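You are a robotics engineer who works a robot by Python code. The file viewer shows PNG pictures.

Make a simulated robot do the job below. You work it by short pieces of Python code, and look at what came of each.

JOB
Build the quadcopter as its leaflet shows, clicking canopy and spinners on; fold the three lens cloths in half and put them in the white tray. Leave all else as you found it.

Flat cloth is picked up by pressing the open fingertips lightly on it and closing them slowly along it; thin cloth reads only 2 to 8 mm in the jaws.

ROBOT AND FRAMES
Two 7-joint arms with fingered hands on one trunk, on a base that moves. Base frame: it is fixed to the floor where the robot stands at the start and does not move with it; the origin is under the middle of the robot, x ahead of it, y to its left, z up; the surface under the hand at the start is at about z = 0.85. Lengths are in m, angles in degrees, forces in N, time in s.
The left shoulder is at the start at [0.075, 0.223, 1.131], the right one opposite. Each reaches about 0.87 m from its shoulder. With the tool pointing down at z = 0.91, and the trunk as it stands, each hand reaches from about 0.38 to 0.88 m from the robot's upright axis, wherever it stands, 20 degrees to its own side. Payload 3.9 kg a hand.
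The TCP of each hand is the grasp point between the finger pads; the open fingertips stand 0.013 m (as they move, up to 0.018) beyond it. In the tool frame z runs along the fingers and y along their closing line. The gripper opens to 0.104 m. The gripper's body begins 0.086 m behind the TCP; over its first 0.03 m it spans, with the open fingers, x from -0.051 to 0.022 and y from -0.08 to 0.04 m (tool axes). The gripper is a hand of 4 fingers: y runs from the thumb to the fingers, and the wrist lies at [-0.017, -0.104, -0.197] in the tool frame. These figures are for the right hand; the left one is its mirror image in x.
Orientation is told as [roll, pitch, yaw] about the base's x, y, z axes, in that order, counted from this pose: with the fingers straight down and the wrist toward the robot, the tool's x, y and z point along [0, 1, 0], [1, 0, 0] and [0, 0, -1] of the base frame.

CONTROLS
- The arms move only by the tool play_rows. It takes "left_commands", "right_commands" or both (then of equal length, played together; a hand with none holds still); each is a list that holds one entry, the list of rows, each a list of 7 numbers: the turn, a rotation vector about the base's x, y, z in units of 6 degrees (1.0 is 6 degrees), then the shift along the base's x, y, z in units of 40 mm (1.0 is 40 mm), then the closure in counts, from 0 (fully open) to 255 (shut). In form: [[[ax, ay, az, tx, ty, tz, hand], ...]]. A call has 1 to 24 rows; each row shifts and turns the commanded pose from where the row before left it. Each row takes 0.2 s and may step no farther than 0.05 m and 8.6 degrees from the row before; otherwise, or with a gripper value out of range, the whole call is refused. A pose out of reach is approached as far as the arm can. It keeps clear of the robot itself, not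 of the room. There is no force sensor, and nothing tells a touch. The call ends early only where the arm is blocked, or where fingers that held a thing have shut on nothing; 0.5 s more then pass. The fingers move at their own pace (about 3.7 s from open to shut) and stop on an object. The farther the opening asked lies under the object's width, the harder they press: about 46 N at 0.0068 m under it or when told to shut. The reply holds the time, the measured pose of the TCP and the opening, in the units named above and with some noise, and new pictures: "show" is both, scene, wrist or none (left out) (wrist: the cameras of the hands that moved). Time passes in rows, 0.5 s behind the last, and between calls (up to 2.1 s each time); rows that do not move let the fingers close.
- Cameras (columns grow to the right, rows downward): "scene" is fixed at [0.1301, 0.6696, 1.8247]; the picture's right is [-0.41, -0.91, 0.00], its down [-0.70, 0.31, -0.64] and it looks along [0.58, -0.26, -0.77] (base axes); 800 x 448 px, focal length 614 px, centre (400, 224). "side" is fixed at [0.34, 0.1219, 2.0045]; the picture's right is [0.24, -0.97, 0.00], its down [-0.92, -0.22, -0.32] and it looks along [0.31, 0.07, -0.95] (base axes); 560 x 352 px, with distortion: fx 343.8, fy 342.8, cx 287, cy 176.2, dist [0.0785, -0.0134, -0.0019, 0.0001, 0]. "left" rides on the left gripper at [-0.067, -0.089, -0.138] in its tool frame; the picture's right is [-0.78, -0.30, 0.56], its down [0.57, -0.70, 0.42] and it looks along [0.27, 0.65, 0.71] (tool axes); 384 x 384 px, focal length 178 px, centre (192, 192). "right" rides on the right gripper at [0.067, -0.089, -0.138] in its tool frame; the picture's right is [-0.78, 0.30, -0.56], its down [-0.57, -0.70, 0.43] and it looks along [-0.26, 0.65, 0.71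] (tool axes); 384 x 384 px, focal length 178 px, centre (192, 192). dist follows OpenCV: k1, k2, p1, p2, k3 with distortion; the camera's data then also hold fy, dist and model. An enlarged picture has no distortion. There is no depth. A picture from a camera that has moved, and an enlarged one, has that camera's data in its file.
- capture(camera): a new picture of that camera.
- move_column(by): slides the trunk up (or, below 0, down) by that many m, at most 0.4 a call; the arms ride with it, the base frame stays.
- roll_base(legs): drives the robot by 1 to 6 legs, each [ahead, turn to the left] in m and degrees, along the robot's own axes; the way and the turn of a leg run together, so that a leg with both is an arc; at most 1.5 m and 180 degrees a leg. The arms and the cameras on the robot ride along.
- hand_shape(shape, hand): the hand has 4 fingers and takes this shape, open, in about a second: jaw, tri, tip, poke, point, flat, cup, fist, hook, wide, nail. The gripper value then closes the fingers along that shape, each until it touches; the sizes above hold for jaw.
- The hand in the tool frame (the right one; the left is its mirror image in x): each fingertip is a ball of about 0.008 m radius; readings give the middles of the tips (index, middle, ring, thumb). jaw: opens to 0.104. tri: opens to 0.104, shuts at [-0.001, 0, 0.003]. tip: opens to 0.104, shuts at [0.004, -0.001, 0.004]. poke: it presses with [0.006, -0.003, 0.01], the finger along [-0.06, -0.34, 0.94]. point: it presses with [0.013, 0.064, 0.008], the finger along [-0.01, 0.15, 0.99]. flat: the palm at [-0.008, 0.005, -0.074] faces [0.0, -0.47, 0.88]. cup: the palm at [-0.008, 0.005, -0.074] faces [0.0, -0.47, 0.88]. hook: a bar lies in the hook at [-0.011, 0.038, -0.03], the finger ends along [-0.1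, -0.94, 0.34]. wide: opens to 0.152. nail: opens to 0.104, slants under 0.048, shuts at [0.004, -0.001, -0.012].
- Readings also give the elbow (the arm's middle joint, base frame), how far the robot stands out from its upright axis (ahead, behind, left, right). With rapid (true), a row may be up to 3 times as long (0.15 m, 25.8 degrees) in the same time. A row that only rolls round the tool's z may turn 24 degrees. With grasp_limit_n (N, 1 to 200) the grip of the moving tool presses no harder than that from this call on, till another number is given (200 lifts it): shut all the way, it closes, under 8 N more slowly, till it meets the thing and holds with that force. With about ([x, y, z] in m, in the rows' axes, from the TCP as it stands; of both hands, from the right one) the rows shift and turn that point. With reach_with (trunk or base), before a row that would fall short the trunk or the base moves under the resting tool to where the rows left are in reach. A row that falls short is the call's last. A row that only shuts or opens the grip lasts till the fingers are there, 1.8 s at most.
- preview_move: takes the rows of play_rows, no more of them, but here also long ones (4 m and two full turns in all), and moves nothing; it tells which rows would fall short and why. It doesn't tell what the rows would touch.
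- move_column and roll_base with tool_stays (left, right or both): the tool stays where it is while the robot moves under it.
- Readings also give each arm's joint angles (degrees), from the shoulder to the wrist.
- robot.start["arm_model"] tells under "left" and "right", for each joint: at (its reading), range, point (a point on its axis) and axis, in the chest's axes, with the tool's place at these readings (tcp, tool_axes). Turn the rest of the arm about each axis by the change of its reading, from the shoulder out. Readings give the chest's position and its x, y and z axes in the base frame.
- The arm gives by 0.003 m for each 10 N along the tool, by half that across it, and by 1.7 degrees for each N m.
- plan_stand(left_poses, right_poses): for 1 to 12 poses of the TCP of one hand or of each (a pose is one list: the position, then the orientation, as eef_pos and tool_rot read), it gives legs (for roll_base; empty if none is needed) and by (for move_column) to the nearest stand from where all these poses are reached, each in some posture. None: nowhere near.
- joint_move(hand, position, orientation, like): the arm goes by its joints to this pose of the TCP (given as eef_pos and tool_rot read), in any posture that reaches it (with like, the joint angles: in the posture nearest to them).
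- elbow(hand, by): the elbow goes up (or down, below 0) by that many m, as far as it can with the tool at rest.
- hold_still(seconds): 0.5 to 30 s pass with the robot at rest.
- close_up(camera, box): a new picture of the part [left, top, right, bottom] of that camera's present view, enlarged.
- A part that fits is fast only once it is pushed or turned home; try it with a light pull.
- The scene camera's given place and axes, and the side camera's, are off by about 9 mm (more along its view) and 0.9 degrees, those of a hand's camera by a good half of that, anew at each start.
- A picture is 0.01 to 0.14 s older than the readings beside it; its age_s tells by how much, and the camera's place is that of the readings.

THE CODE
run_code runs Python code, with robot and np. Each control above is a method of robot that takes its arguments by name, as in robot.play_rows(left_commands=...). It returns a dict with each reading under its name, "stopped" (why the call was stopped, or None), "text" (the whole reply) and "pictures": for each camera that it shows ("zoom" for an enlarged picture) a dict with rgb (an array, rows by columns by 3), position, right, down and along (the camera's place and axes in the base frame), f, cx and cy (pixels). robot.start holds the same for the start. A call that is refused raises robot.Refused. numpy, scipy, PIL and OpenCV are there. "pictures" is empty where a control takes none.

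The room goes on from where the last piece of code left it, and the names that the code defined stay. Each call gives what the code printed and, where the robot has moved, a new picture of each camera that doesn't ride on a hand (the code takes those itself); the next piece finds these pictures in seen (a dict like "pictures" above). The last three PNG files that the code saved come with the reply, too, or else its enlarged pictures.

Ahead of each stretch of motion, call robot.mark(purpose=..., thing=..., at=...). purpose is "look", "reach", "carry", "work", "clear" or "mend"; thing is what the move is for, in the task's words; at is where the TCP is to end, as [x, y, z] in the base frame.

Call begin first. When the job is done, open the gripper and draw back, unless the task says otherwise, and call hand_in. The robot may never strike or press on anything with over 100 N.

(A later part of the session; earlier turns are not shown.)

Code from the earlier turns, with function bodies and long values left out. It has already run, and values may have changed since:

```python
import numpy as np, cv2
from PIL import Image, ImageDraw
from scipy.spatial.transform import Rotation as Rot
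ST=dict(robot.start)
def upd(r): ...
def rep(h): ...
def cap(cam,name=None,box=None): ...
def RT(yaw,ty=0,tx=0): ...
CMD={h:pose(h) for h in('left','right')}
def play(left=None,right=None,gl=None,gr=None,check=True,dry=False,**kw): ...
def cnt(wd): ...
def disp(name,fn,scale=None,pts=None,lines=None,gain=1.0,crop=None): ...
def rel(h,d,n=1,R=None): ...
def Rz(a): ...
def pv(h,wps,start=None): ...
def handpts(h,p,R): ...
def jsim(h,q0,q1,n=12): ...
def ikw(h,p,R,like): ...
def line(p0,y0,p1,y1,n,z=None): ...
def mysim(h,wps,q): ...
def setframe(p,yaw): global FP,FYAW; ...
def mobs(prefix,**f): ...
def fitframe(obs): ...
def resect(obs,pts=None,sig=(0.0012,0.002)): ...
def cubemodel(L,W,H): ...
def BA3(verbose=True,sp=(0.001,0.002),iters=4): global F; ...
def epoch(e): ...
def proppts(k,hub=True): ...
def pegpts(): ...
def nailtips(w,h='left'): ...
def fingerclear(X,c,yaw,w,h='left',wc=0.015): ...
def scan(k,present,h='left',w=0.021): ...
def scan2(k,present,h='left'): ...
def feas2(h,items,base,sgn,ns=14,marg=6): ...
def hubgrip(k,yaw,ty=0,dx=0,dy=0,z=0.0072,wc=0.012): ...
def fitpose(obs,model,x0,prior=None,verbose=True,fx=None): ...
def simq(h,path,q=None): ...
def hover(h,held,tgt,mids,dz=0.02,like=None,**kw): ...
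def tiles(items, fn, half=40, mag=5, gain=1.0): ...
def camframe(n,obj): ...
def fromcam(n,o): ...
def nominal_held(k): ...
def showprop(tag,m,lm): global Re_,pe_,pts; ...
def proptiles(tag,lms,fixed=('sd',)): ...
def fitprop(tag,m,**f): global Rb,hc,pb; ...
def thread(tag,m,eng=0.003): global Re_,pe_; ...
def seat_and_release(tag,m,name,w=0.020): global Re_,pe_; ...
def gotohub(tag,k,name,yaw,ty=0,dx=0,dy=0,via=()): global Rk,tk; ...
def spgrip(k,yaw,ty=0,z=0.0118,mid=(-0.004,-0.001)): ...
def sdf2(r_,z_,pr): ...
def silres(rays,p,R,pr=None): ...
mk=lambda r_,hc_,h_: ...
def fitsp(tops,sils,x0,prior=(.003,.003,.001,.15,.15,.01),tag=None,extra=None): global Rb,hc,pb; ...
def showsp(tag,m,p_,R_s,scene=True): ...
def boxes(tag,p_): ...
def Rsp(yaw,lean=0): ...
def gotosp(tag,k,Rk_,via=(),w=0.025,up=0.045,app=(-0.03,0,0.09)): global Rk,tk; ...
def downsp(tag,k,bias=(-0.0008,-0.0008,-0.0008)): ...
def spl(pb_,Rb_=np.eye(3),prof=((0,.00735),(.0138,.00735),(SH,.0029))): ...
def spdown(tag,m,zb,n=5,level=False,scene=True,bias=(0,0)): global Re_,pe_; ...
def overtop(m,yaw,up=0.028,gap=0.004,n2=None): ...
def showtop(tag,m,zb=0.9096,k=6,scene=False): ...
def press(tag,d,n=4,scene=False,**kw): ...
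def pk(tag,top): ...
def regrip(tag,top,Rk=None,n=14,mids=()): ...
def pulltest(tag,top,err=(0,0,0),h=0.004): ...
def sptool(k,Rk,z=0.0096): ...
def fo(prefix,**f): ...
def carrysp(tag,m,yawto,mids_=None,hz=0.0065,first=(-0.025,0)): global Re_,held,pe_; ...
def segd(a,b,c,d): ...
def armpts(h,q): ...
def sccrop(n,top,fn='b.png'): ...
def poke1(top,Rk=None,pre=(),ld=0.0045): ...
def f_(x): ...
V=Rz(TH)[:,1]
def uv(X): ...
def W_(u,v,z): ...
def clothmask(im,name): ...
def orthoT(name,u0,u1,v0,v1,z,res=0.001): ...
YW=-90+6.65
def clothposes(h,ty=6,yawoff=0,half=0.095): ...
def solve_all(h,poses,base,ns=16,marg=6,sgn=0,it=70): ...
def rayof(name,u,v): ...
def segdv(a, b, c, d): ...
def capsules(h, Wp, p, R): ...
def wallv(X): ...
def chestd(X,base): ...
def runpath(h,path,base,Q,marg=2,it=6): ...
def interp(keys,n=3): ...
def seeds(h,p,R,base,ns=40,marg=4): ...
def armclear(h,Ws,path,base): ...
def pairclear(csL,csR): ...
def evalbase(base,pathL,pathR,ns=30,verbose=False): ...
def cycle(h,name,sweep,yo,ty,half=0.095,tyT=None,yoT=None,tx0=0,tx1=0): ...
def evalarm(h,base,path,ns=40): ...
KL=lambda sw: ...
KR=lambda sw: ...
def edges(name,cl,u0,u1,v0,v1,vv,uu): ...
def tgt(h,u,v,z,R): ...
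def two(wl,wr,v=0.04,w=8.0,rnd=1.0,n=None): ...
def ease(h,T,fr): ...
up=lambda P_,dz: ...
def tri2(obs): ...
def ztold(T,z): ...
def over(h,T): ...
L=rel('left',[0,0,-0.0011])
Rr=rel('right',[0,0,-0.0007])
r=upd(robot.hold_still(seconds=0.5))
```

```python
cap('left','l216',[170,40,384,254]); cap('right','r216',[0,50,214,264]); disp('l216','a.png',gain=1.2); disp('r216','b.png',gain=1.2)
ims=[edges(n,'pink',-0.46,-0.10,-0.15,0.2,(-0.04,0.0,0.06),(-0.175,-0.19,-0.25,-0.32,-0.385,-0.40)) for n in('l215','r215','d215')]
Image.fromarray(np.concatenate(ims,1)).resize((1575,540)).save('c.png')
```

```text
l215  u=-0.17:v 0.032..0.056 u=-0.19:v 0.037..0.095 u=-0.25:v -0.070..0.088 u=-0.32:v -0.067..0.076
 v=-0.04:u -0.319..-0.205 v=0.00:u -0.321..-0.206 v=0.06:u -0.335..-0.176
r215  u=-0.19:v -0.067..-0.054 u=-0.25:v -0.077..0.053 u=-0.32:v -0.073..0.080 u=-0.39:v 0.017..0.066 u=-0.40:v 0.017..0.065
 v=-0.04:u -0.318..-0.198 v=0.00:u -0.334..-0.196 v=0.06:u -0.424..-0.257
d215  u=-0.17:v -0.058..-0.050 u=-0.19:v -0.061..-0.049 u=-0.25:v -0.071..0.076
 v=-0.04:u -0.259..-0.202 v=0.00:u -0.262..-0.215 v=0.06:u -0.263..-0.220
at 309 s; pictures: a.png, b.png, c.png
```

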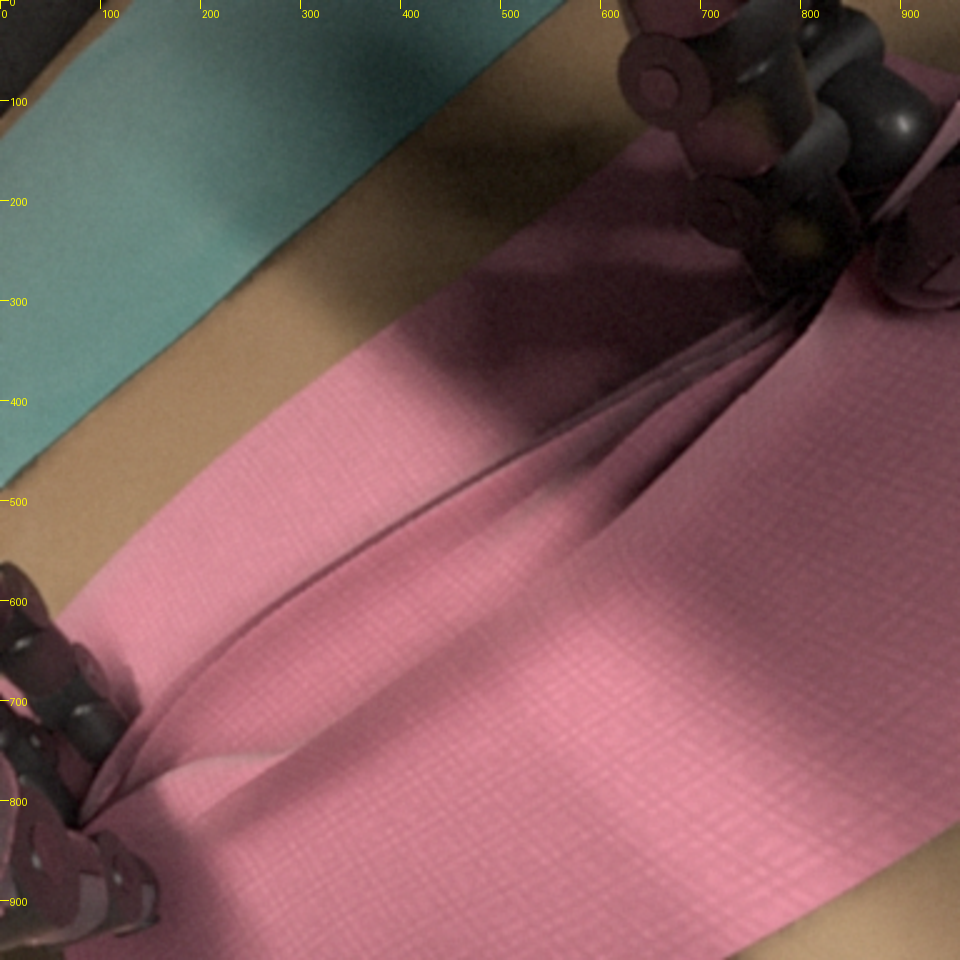

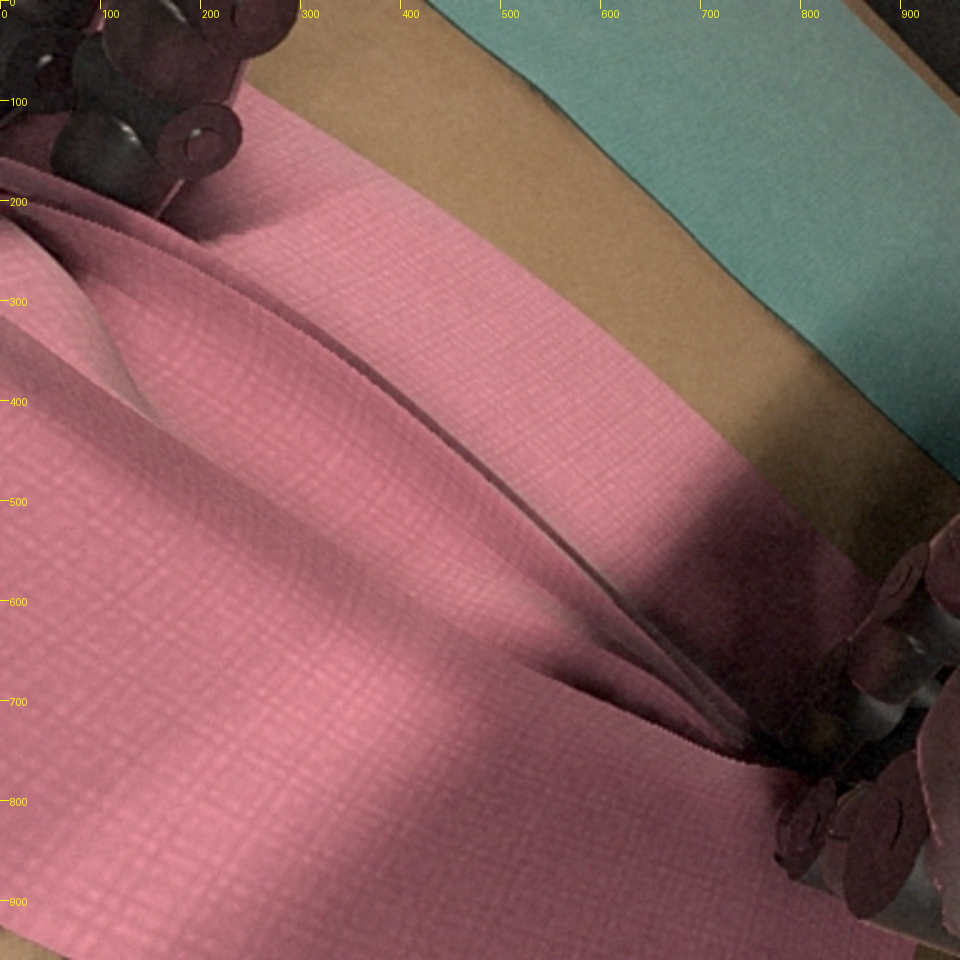

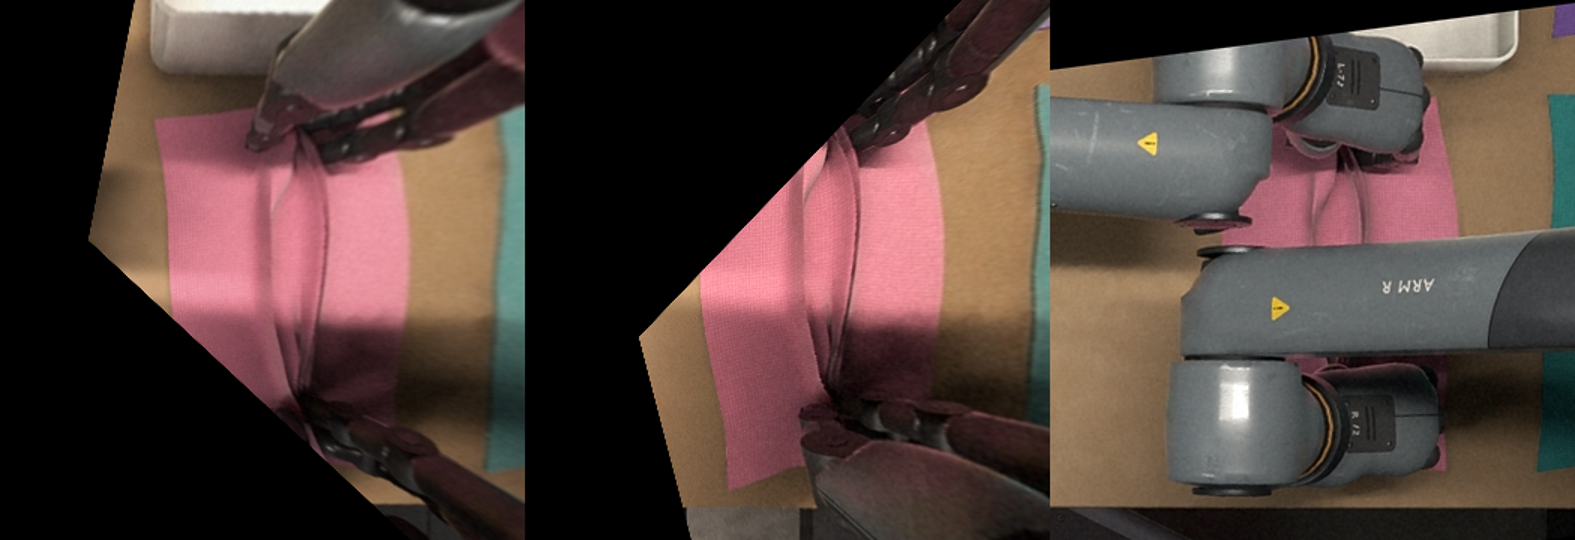

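```python
def og(name,u0,u1,v0,v1,res=0.0002):
    im,us,vs=orthoT(name,u0,u1,v0,v1,0.853,res); return im,us,vs
def flow(n0,n1,u0,u1,v0,v1,fn):
    a,us,vs=og(n0,u0,u1,v0,v1); b,_,_=og(n1,u0,u1,v0,v1)
    hp=lambda im:(lambda g:cv2.GaussianBlur(g,(0,0),1.2)-cv2.GaussianBlur(g,(0,0),8))(np.log(5+im.astype('float32').sum(2)))
    A,B=hp(a),hp(b); W=36;S=75
    for iu in range(W+30,len(us)-W-30,70):
        s='u=%.3f '%us[iu]
        for iv in range(W+S,len(vs)-W-S,55):
            t=A[iu-W:iu+W,iv-W:iv+W]; res=cv2.matchTemplate(B[iu-W-30:iu+W+30,iv-W-S:iv+W+S],t,cv2.TM_CCOEFF_NORMED); _,mx,_,loc=cv2.minMaxLoc(res)
            s+=' | v%.3f %5.1f (%.2f)'%(vs[iv],-(loc[0]-S)*0.2,mx)
        print(s)
    Image.fromarray(np.concatenate([a,b],0)).save(fn)
flow('l205','l207',-0.26,-0.19,-0.04,0.11,'a.png')
flow('r205','r207',-0.39,-0.32,-0.04,0.11,'b.png')
```

```text
u=-0.203  | v0.088   3.0 (0.54) | v0.077  12.8 (0.55) | v0.066  -7.2 (0.63) | v0.055  -7.2 (0.85) | v0.044  -7.2 (0.45) | v0.033   2.4 (0.48) | v0.022  12.4 (0.34) | v0.011   3.6 (0.36) | v-0.000   8.0 (0.54) | v-0.011   8.2 (0.89)
u=-0.217  | v0.088   3.4 (0.59) | v0.077  11.0 (0.56) | v0.066  11.0 (0.33) | v0.055  -7.4 (0.61) | v0.044 -12.2 (0.79) | v0.033   2.4 (0.81) | v0.022   3.0 (0.79) | v0.011   3.6 (0.82) | v-0.000  13.2 (0.87) | v-0.011   9.4 (0.82)
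u=-0.231  | v0.088   4.0 (0.80) | v0.077  11.4 (0.63) | v0.066  14.2 (0.51) | v0.055 -12.8 (0.68) | v0.044   2.2 (0.84) | v0.033   2.4 (0.81) | v0.022   2.8 (0.79) | v0.011   3.4 (0.74) | v-0.000   4.0 (0.71) | v-0.011   4.6 (0.62)
u=-0.245  | v0.088  -0.6 (1.00) | v0.077   9.6 (1.00) | v0.066   2.4 (0.52) | v0.055  -8.0 (0.69) | v0.044   2.0 (0.84) | v0.033   2.2 (0.80) | v0.022   2.6 (0.80) | v0.011   3.0 (0.76) | v-0.000   3.6 (0.75) | v-0.011   4.2 (0.66)
u=-0.333  | v0.088   8.2 (1.00) | v0.077   5.6 (1.00) | v0.066   6.2 (0.81) | v0.055  -7.0 (0.65) | v0.044   0.8 (0.75) | v0.033   1.0 (0.67) | v0.022   1.2 (0.62) | v0.011   1.4 (0.54) | v-0.000   1.6 (0.47) | v-0.011  -0.2 (0.41)
u=-0.347  | v0.088   8.0 (0.99) | v0.077  -4.0 (0.57) | v0.066  13.6 (0.50) | v0.055  -7.4 (0.52) | v0.044   0.4 (0.46) | v0.033   5.4 (0.47) | v0.022  -1.6 (0.37) | v0.011   3.4 (0.46) | v-0.000   4.2 (0.36) | v-0.011   7.4 (0.61)
u=-0.361  | v0.088   5.6 (0.61) | v0.077  13.6 (0.57) | v0.066  -6.4 (0.51) | v0.055  -2.6 (0.62) | v0.044   0.2 (0.44) | v0.033   0.4 (0.43) | v0.022  -6.8 (0.48) | v0.011   1.0 (0.51) | v-0.000   7.6 (0.82) | v-0.011   7.6 (0.81)
u=-0.375  | v0.088   6.0 (0.58) | v0.077  -4.6 (0.89) | v0.066  -4.6 (0.86) | v0.055  -3.8 (0.58) | v0.044  -3.4 (0.64) | v0.033  -2.2 (0.53) | v0.022   0.2 (0.57) | v0.011  10.4 (0.51) | v-0.000   8.0 (0.52) | v-0.011   8.4 (0.73)
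at 309 s; pictures: a.png, b.png
```

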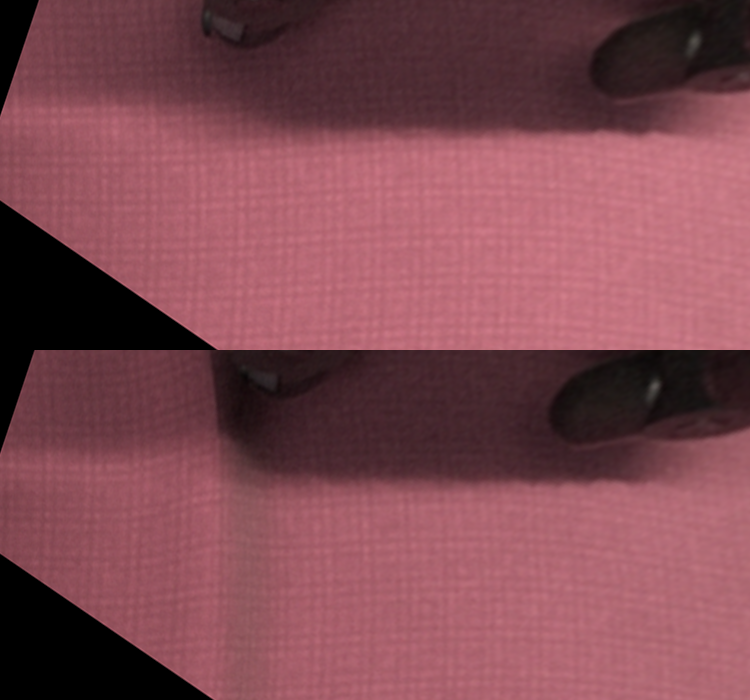

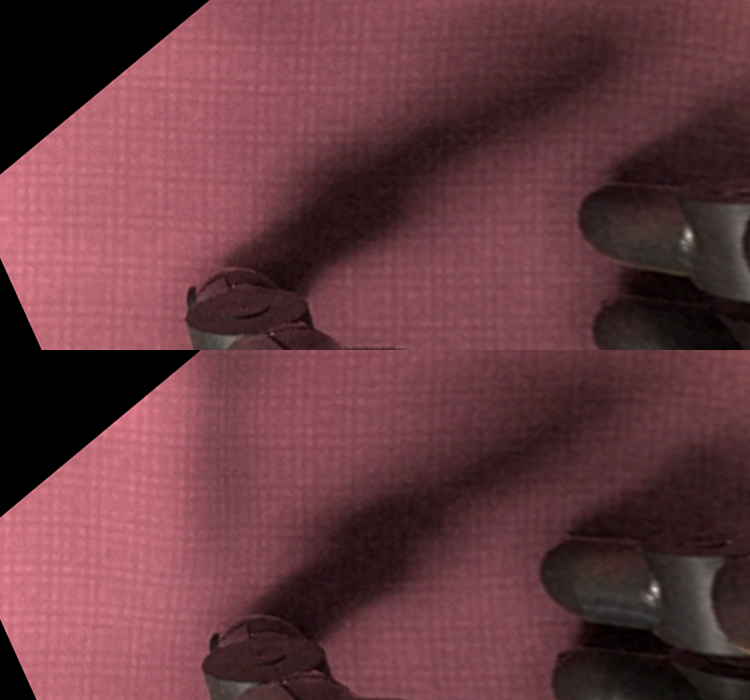

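```python
robot.mark(purpose='mend',thing='pink lens cloth',at=[float(x) for x in CMD['left'][0]])
L=rel('left',[0,0,0.0008]); Rr=rel('right',[0,0,0.0008])
r=play(left=L*2,right=Rr*2,gl=[255,cnt(0.075)],gr=[255,cnt(0.075)],grasp_limit_n=25)
print(ST['left_fingertips'],ST['right_fingertips'],ST['clock'])
cap('left','l217'); cap('right','r217'); disp('l217','a.png',gain=1.3); disp('r217','b.png',gain=1.3)
cap('side','d217',[310,200,430,310])
ims=[edges(n,'pink',-0.46,-0.10,-0.15,0.2,(-0.04,0.0,0.06),(-0.175,-0.19,-0.25,-0.32,-0.385,-0.40)) for n in('l217','r217','d217')]
Image.fromarray(np.concatenate(ims,1)).resize((1575,540)).save('c.png')
```

```text
left pos [0.6328, -0.0898, 0.8639] rot [1.6, -1.6, -82.7] w 0.0386 elb [0.511, 0.3362, 1.156] q [30.5, 55.3, -65.6, 114.1, 47.4, -37.4, 2.2]
   lag mm [-0.  -2.5  2.2] deg [-0.56  0.03  0.11] tips [-0.0094, 0.0318, 0.0031] [-0.001, -0.0179, 0.0013]
right pos [0.4533, -0.1183, 0.8623] rot [-0.1, -0.9, -80.0] w 0.0751 elb [0.465, -0.255, 1.2971] q [92.4, 6.2, -116.6, 97.8, -102.7, 84.6, -5.0]
   lag mm [ 0.4 -0.4  1.8] deg [-0.36 -0.09  0.12] tips [0.011, 0.045, 0.0046] [0.0, -0.0496, 0.0018]
[[-0.0094, 0.0318, 0.0031], [0.0121, 0.0244, 0.0025], [0.0296, -0.007, -0.06], [-0.001, -0.0179, 0.0013]] [[0.011, 0.045, 0.0046], [-0.0109, 0.0445, 0.0035], [-0.0297, -0.0073, -0.0537], [0.0, -0.0496, 0.0018]] 311.4
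l217  u=-0.17:v 0.065..0.084 u=-0.19:v -0.004..0.084 u=-0.25:v -0.068..0.088 u=-0.32:v -0.071..0.072
 v=-0.04:u -0.317..-0.208 v=0.00:u -0.322..-0.177 v=0.06:u -0.331..-0.176
r217  u=-0.19:v -0.066..-0.004 u=-0.25:v -0.074..0.054 u=-0.32:v -0.077..0.092 u=-0.39:v 0.059..0.087 u=-0.40:v 0.054..0.087
 v=-0.04:u -0.316..-0.201 v=0.00:u -0.317..-0.193 v=0.06:u -0.418..-0.256
d217  u=-0.19:v -0.056..-0.053 u=-0.25:v -0.069..0.081
 v=-0.04:u -0.259..-0.208 v=0.00:u -0.262..-0.213 v=0.06:u -0.263..-0.219
at 312 s; pictures: scene, side, a.png, b.png, c.png
```

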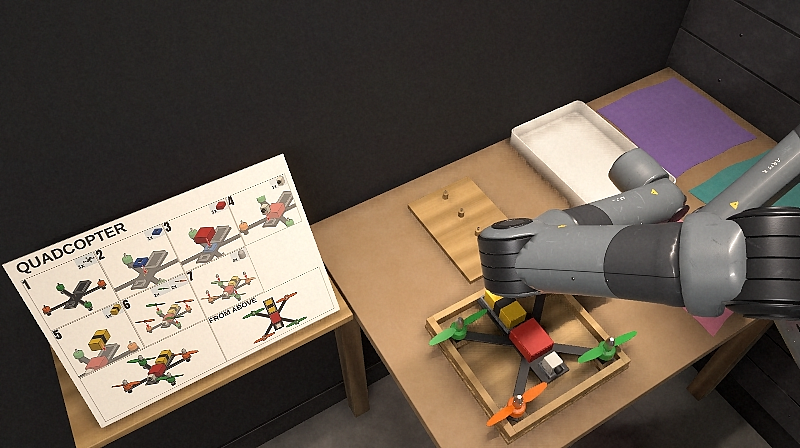

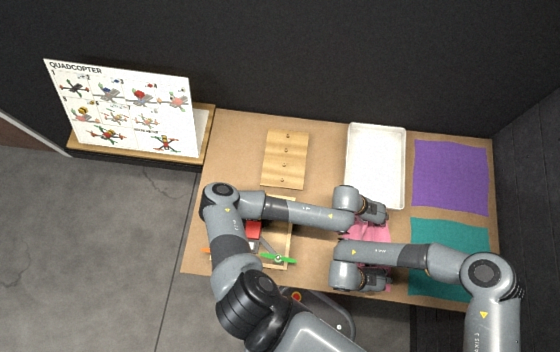

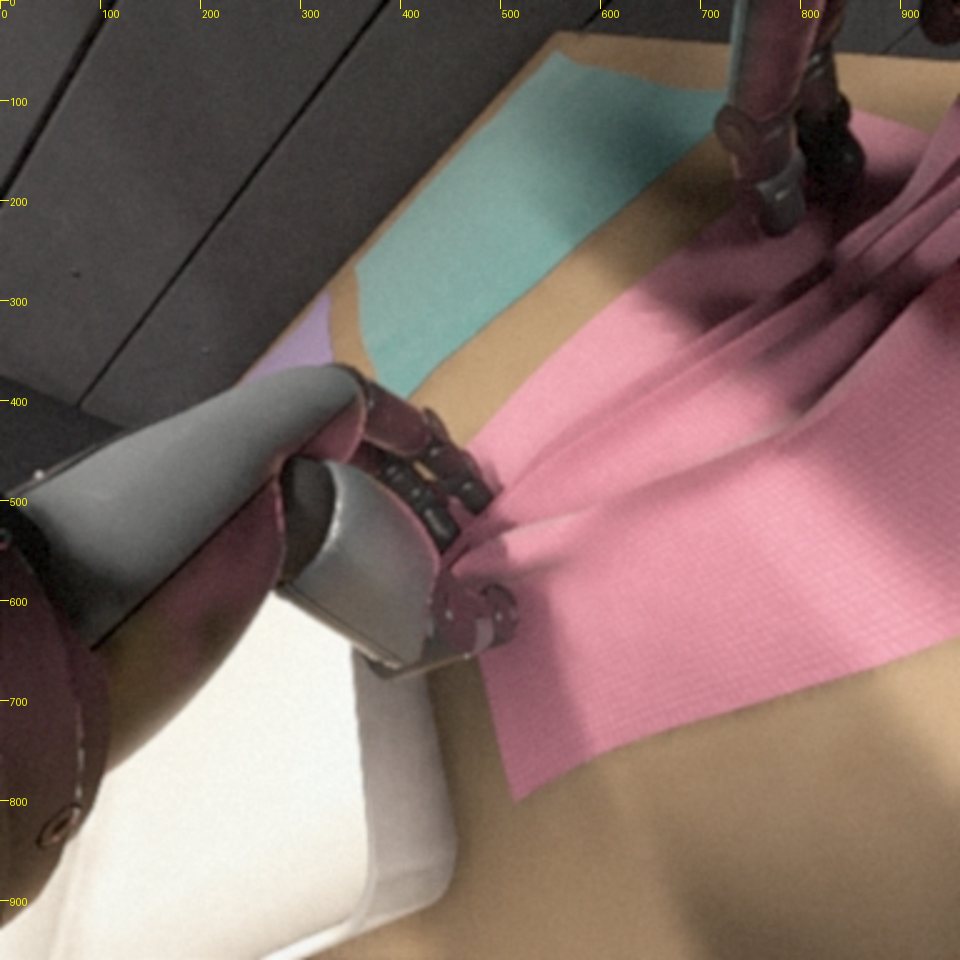

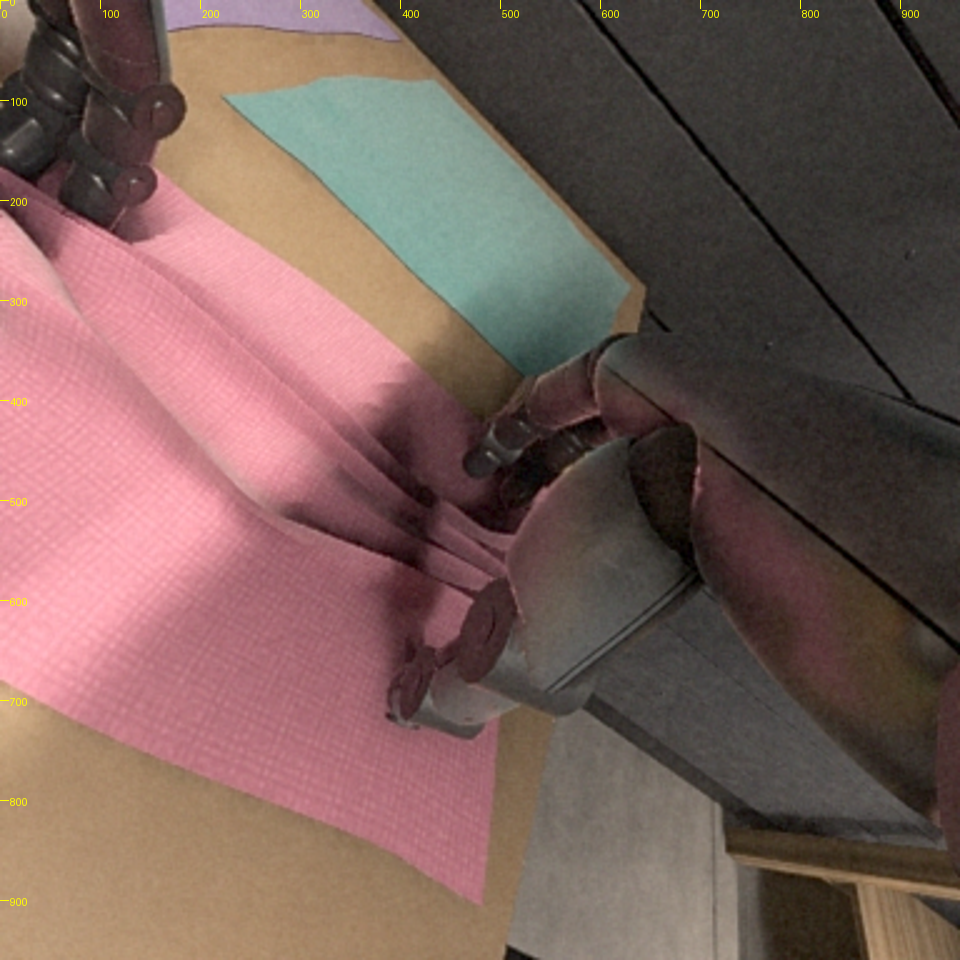

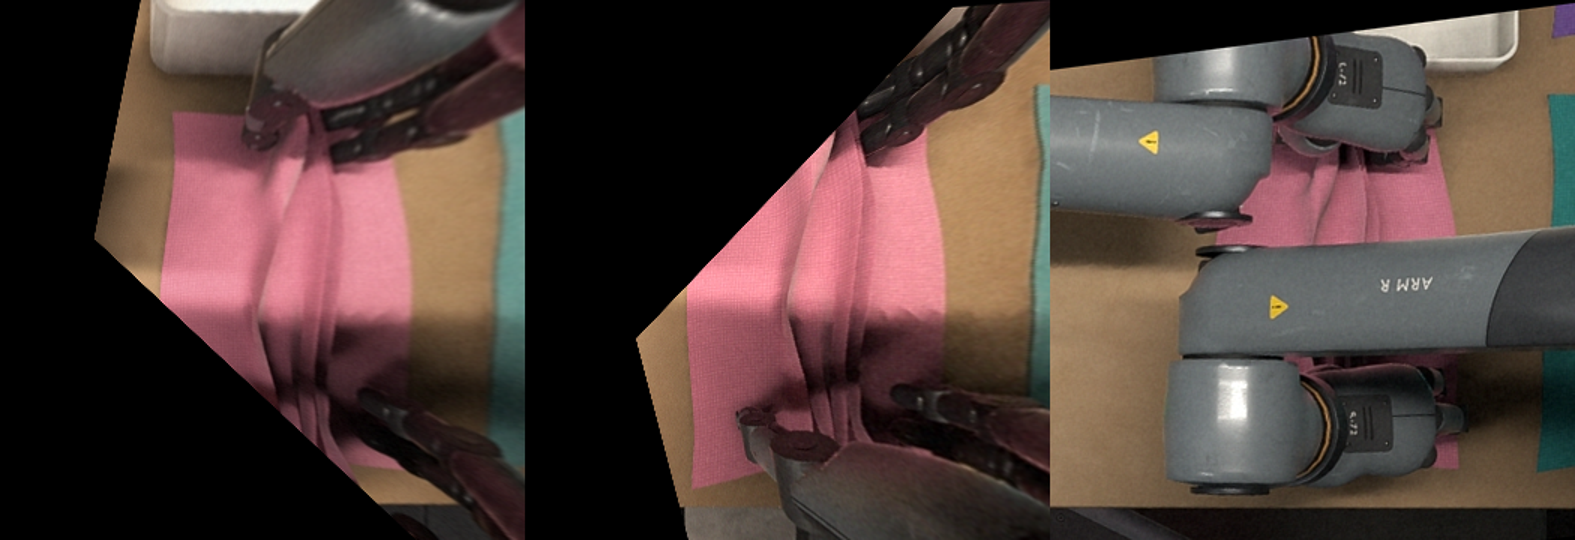

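```python
cap('left','l218'); cap('right','r218'); disp('l218','a.png',gain=1.3); disp('r218','b.png',gain=1.3)
def about_tip(h,tipT,R1,d):
    p,R=CMD[h]; X=p+R@np.array(tipT); return X+np.array(d)-R1@np.array(tipT),R1
for h in('left','right'):
    p,R=CMD[h]; R1=R@Rot.from_euler('x',-9,degrees=True).as_matrix()
    T0=about_tip(h,[0,-0.049,0.002],R1,0.01*V); T1=about_tip(h,[0,-0.049,0.002],R1,0.105*V)
    print(h,pv(h,[T0,T1])); mysim(h,[T0,T1],np.array(ST[h+'_joint angles']))
```

```text
left every row is in reach
[ 0.631 -0.076  0.869] [  2. -10. -83.] [ 26.  61. -64. 116.  50. -25.  -2.] True elb [0.49 0.36 1.17] wall 0.291
[0.62  0.018 0.869] [  2. -10. -83.] [ 24.  79. -68. 124.  63. -13. -13.] True elb [0.47 0.41 1.24] wall 0.291
right every row is in reach
[ 0.452 -0.107  0.868] [ -0. -10. -80.] [  92.   -2. -117.   91. -100.   93.   -4.] True elb [ 0.46 -0.22  1.28] wall 0.250
[ 0.441 -0.013  0.868] [ -0. -10. -80.] [  90.  -17. -112.   76.  -97.   99.   -6.] True elb [ 0.44 -0.15  1.26] wall 0.319
at 312 s; pictures: scene, side, a.png, b.png
```

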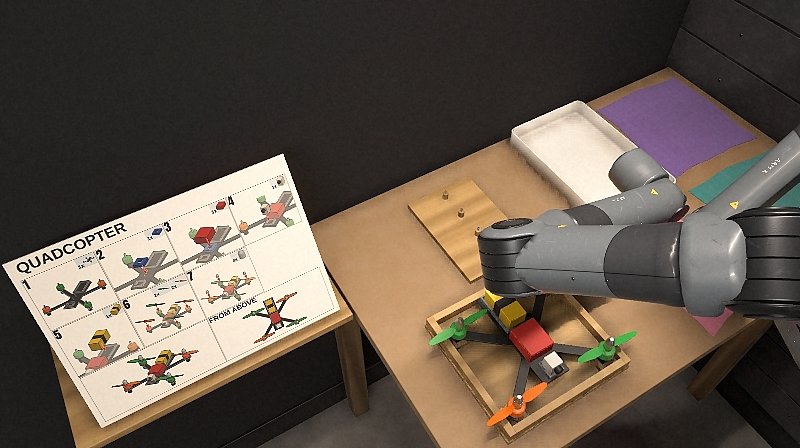

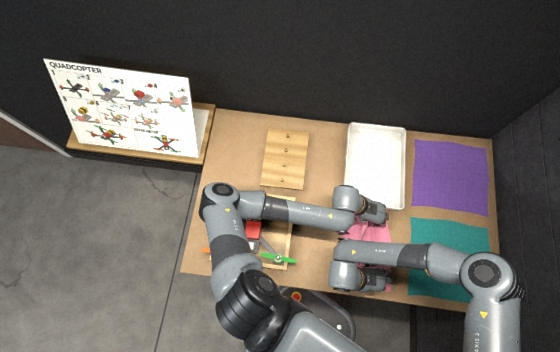

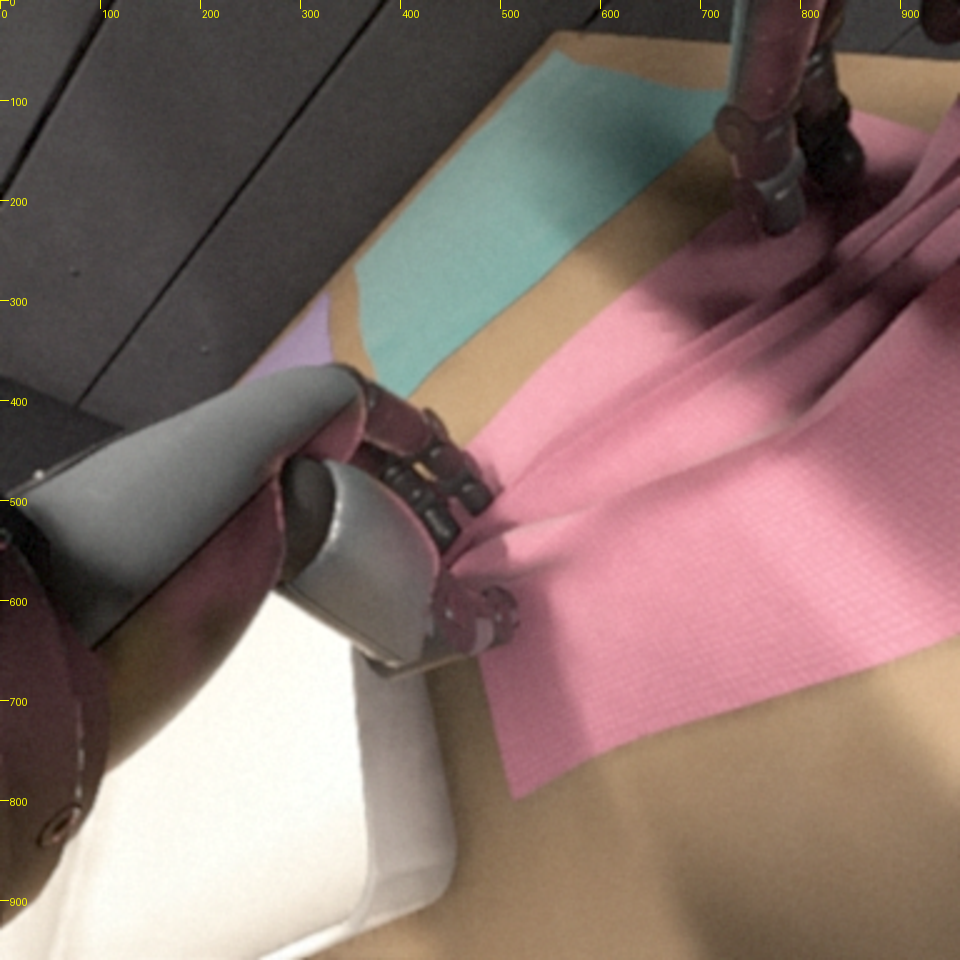

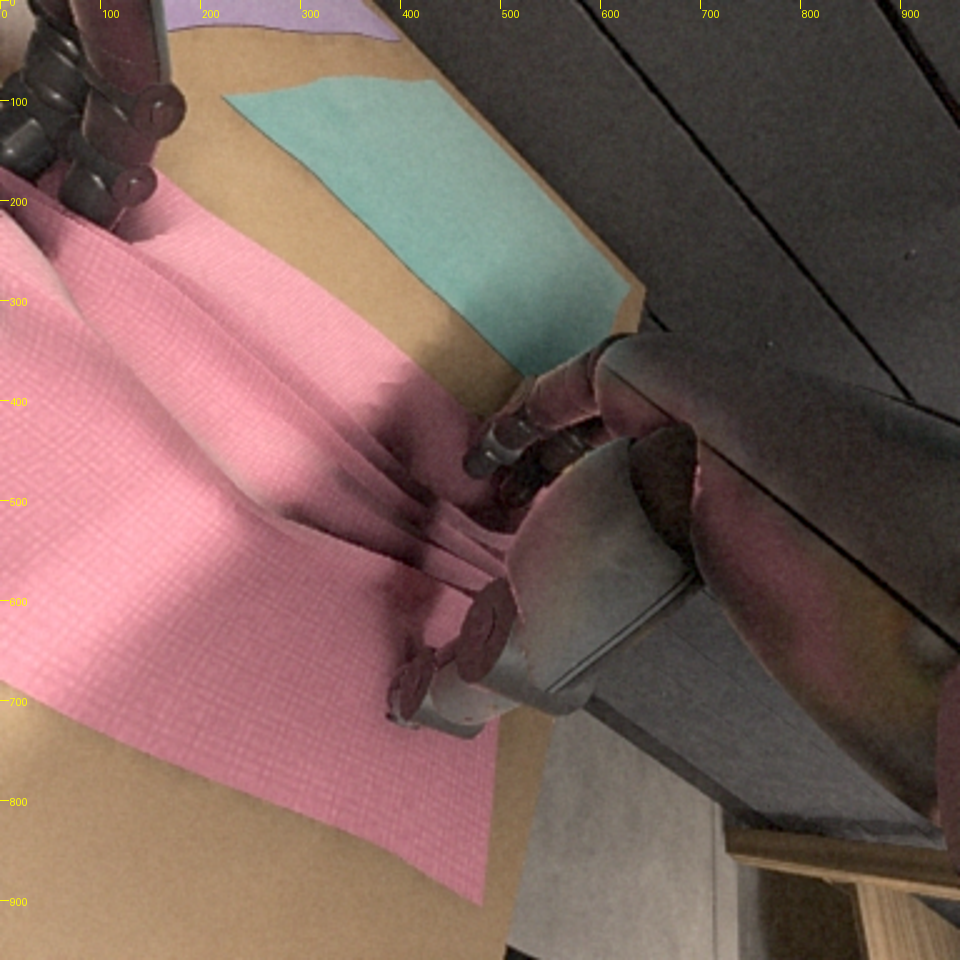

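```python
TH_={'left':np.array([0,-0.047,0.0025]),'right':np.array([0,-0.049,0.002])}; ZT={'left':0.8600,'right':0.8582}
paths={}
for h in('left','right'):
    p,R=CMD[h]; X=p+R@TH_[h]; pl=[]
    for s,dz in((0.15,0.004),(0.4,0.005),(0.7,0.005),(1,0.005),(1,0.005),(1,0.003),(1,0.0)):
        R1=R@Rot.from_euler('x',-9*s,degrees=True).as_matrix(); Xs=X.copy(); Xs[2]=ZT[h]+(dz if h=='left' else 0); pl.append((Xs-R1@TH_[h],R1))
    paths[h]=pl
robot.mark(purpose='mend',thing='pink lens cloth',at=[float(x) for x in paths['left'][-1][0]+0.11*V])
r=play(left=paths['left'],right=paths['right'],gl=cnt(0.075),gr=cnt(0.075))
print(ST['left_fingertips'],ST['right_fingertips'],ST['clock'])
ok=not r.get('stopped') and ST['left_grip_width']>0.065
if ok:
    fr=np.array([0.04,0.12,0.24,0.37,0.5,0.63,0.76,0.88,0.96,1.0])
    r=play(left=[(CMD['left'][0]+s*0.112*V,CMD['left'][1]) for s in fr],right=[(CMD['right'][0]+s*0.102*V,CMD['right'][1]) for s in fr])
    print(ST['left_fingertips'],ST['right_fingertips'],ST['clock'])
cap('left','l219'); cap('right','r219'); disp('l219','a.png',gain=1.3); disp('r219','b.png',gain=1.3)
cap('side','d219',[290,200,410,310])
ims=[edges(n,'pink',-0.46,-0.10,-0.12,0.23,(-0.04,0.06,0.15),(-0.175,-0.19,-0.25,-0.32,-0.385,-0.40)) for n in('l219','r219','d219')]
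Image.fromarray(np.concatenate(ims,1)).resize((1575,540)).save('c.png')
```

```text
left pos [0.6326, -0.0877, 0.8718] rot [1.9, -10.1, -83.0] w 0.074 elb [0.496, 0.3569, 1.1601] q [26.1, 58.9, -63.7, 115.8, 48.3, -26.7, -1.4]
   lag mm [ 0.1 -1.4  1.1] deg [-0.03 -0.17  0.11] tips [-0.0109, 0.0443, 0.0044] [-0.0001, -0.0469, 0.0034]
right pos [0.4529, -0.1196, 0.87] rot [0.2, -9.1, -80.4] w 0.0753 elb [0.4649, -0.2258, 1.2902] q [92.8, 0.1, -117.1, 93.4, -100.4, 92.0, -3.5]
   lag mm [ 0.2 -2.7  1.7] deg [ 0.48 -0.24 -0.25] tips [0.011, 0.045, 0.0046] [0.0001, -0.047, 0.0036]
[[-0.0109, 0.0443, 0.0044], [0.0112, 0.0455, 0.003], [0.0287, -0.0073, -0.0544], [-0.0001, -0.0469, 0.0034]] [[0.011, 0.045, 0.0046], [-0.0102, 0.0447, 0.0029], [-0.0297, -0.0073, -0.0537], [0.0001, -0.047, 0.0036]] 313.7
left pos [0.6199, 0.0229, 0.8726] rot [1.9, -9.8, -83.3] w 0.0748 elb [0.4738, 0.417, 1.2451] q [24.5, 80.2, -68.7, 124.6, 64.2, -13.1, -14.4]
   lag mm [ 0.4 -2.1  1.9] deg [ 0.26 -0.14 -0.19] tips [-0.0109, 0.0443, 0.0044] [-0.0001, -0.0469, 0.0034]
right pos [0.442, -0.0176, 0.8696] rot [0.0, -9.3, -80.5] w 0.0751 elb [0.4329, -0.1971, 1.1879] q [71.1, -9.3, -100.5, 78.9, -119.7, 114.4, -10.4]
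   lag mm [ 1.1 -2.   1.3] deg [ 0.25 -0.08 -0.38] tips [0.011, 0.045, 0.0046] [0.0002, -0.0481, 0.0009]
[[-0.0109, 0.0443, 0.0044], [0.0112, 0.0455, 0.003], [0.0287, -0.0073, -0.0544], [-0.0001, -0.0469, 0.0034]] [[0.011, 0.045, 0.0046], [-0.0102, 0.0447, 0.0029], [-0.0297, -0.0073, -0.0537], [0.0002, -0.0481, 0.0009]] 316.2
l219  u=-0.17:v 0.033..0.118 u=-0.19:v -0.052..0.192 u=-0.25:v -0.053..0.184 u=-0.32:v -0.053..0.184 u=-0.39:v -0.045..0.117 u=-0.40:v -0.041..0.102
 v=-0.04:u -0.403..-0.181 v=0.06:u -0.415..-0.165 v=0.15:u -0.353..-0.184
r219  u=-0.17:v -0.061..0.079 u=-0.19:v -0.062..0.094 u=-0.25:v -0.065..0.151 u=-0.32:v -0.061..0.185 u=-0.39:v 0.054..0.182 u=-0.40:v 0.035..0.183
 v=-0.04:u -0.372..-0.165 v=0.06:u -0.404..-0.158 v=0.15:u -0.416..-0.249
d219  u=-0.17:v -0.054..0.050 u=-0.19:v -0.054..0.063 u=-0.25:v -0.059..0.183
 v=-0.04:u -0.287..-0.171 v=0.06:u -0.282..-0.186 v=0.15:u -0.276..-0.211
at 316 s; pictures: scene, side, a.png, b.png, c.png
```

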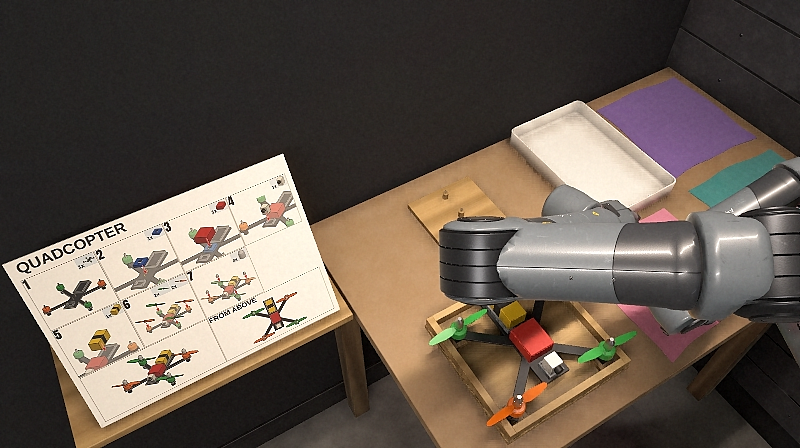

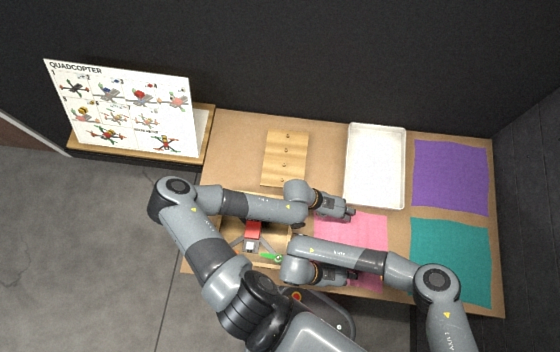

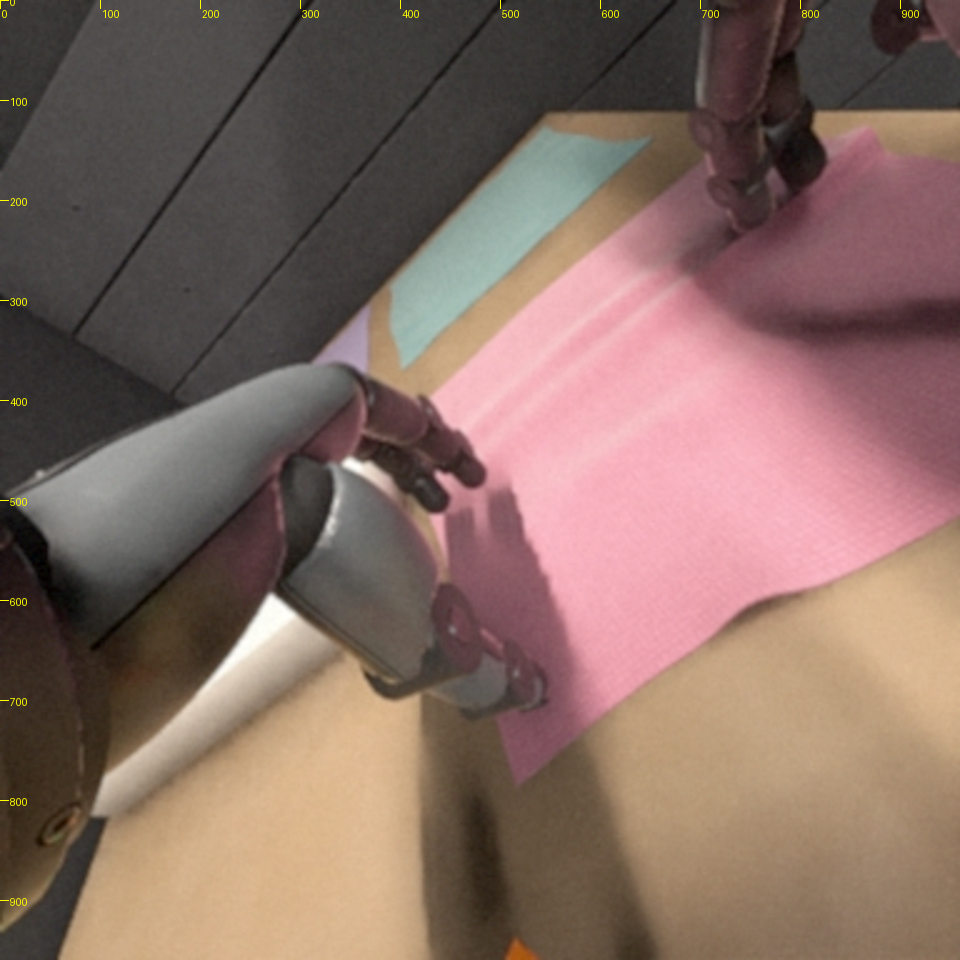

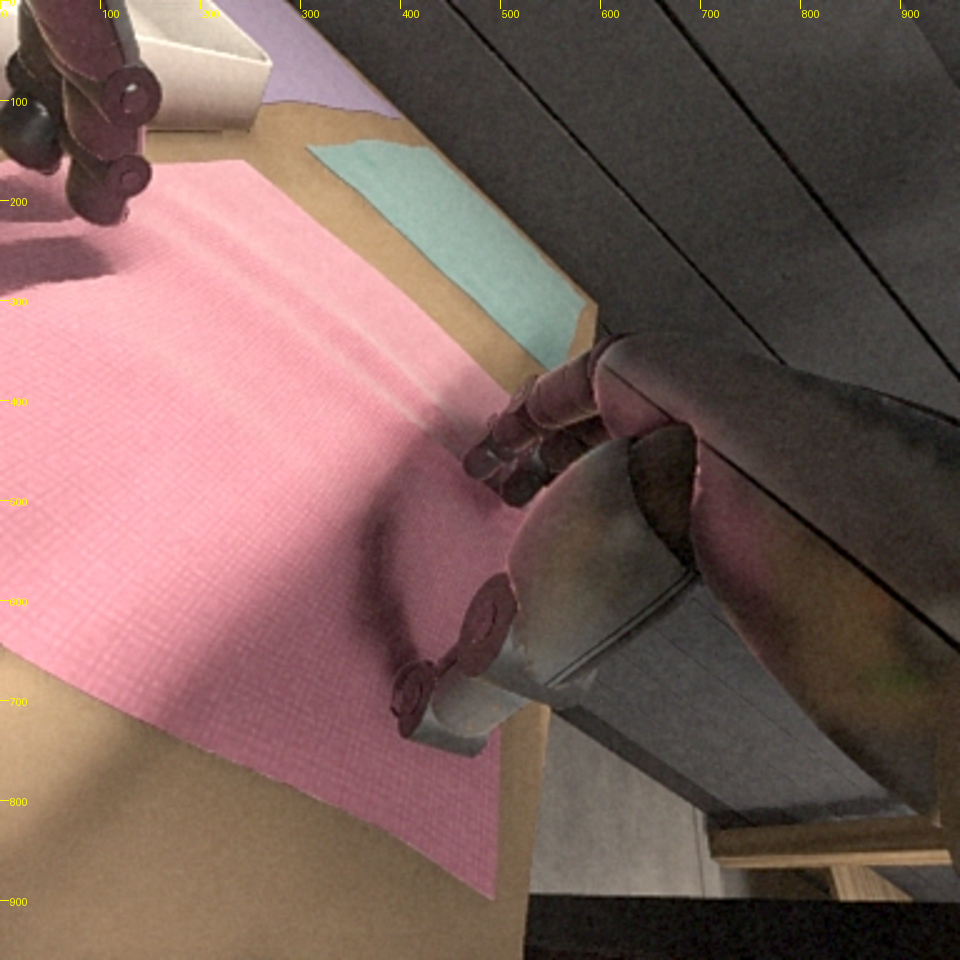

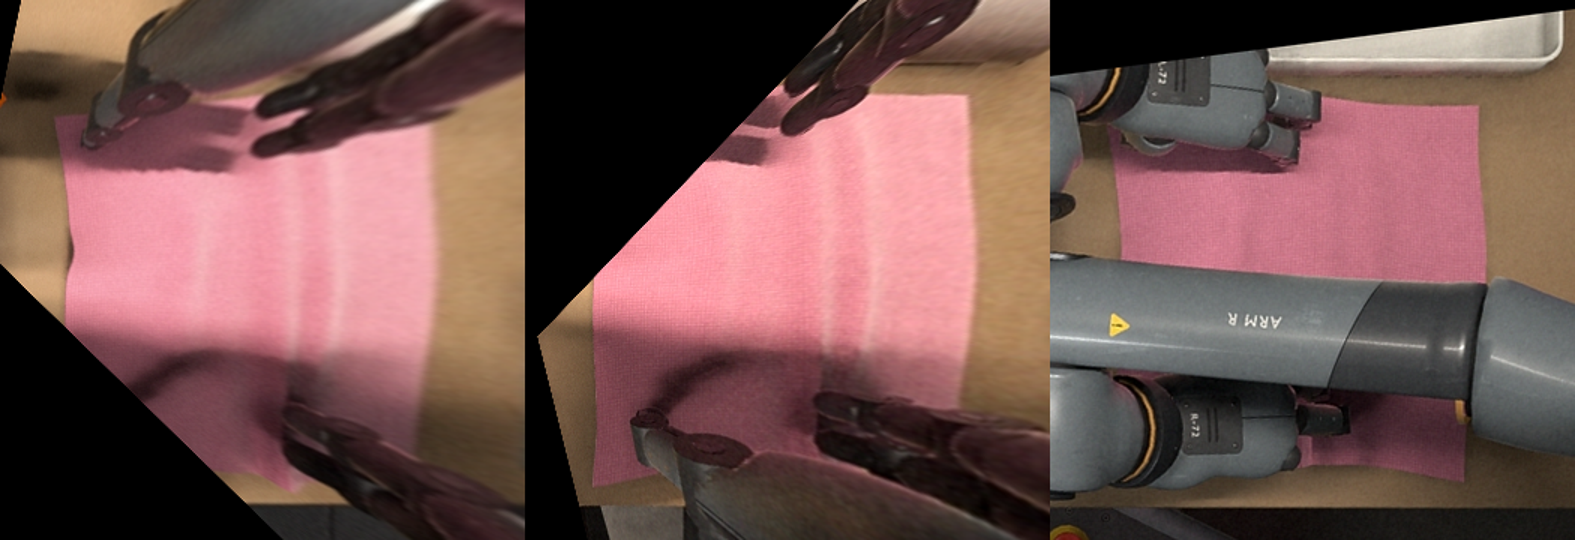

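```python
GL=ztold(tgt('left',-0.195,0.069,0.86,RT(YW,2.5,0)),0.8636); GRt=ztold(tgt('right',-0.382,0.066,0.86,RT(YW+3,-2,0)),0.8620)
def hop(h,T,zt=0.882):
    p0,Ra=CMD[h]; rv=Rot.from_matrix(T[1]@Ra.T).as_rotvec(); out=[]
    for s,z in((0,p0[2]+0.005),(0.1,zt),(0.35,zt+0.003),(0.65,zt+0.003),(0.9,zt),(1,T[0][2]+0.011),(1,T[0][2]+0.005),(1,T[0][2]+0.0015),(1,T[0][2])):
        p=p0+s*(T[0]-p0); p[2]=z; out.append((p,Rot.from_rotvec(s*rv).as_matrix()@Ra))
    return out
robot.mark(purpose='reach',thing='pink lens cloth',at=[float(x) for x in GL[0]])
g=[cnt(0.075)]+[cnt(0.040)]*8
r=play(left=hop('left',GL),right=hop('right',GRt),gl=g,gr=g)
print(ST['left_fingertips'],ST['right_fingertips'],ST['clock'])
cap('left','l220'); cap('right','r220'); disp('l220','a.png',gain=1.3); disp('r220','b.png',gain=1.3)
```

```text
left pos [0.6277, -0.0334, 0.8645] rot [2.0, -0.9, -82.4] w 0.0402 elb [0.4961, 0.376, 1.188] q [27.3, 65.5, -65.8, 119.8, 49.2, -32.7, 0.5]
   lag mm [ 0.9 -1.2  0.9] deg [-0.45 -0.11  0.14] tips [-0.0094, 0.0275, 0.0037] [-0.0005, -0.0291, 0.0021]
right pos [0.4411, -0.0563, 0.8638] rot [-2.1, 0.2, -79.9] w 0.0394 elb [0.444, -0.263, 1.2101] q [73.8, 4.3, -101.4, 92.0, -116.5, 103.4, -11.1]
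   lag mm [0.9 0.6 1.8] deg [-0.04  0.08  0.17] tips [0.0094, 0.0278, 0.0043] [0.0004, -0.028, 0.003]
[[-0.0094, 0.0275, 0.0037], [0.0112, 0.0284, 0.0038], [0.0287, -0.0073, -0.0544], [-0.0005, -0.0291, 0.0021]] [[0.0094, 0.0278, 0.0043], [-0.011, 0.0282, 0.0041], [-0.0297, -0.0073, -0.0537], [0.0004, -0.028, 0.003]] 318.3
at 318 s; pictures: scene, side, a.png, b.png
```

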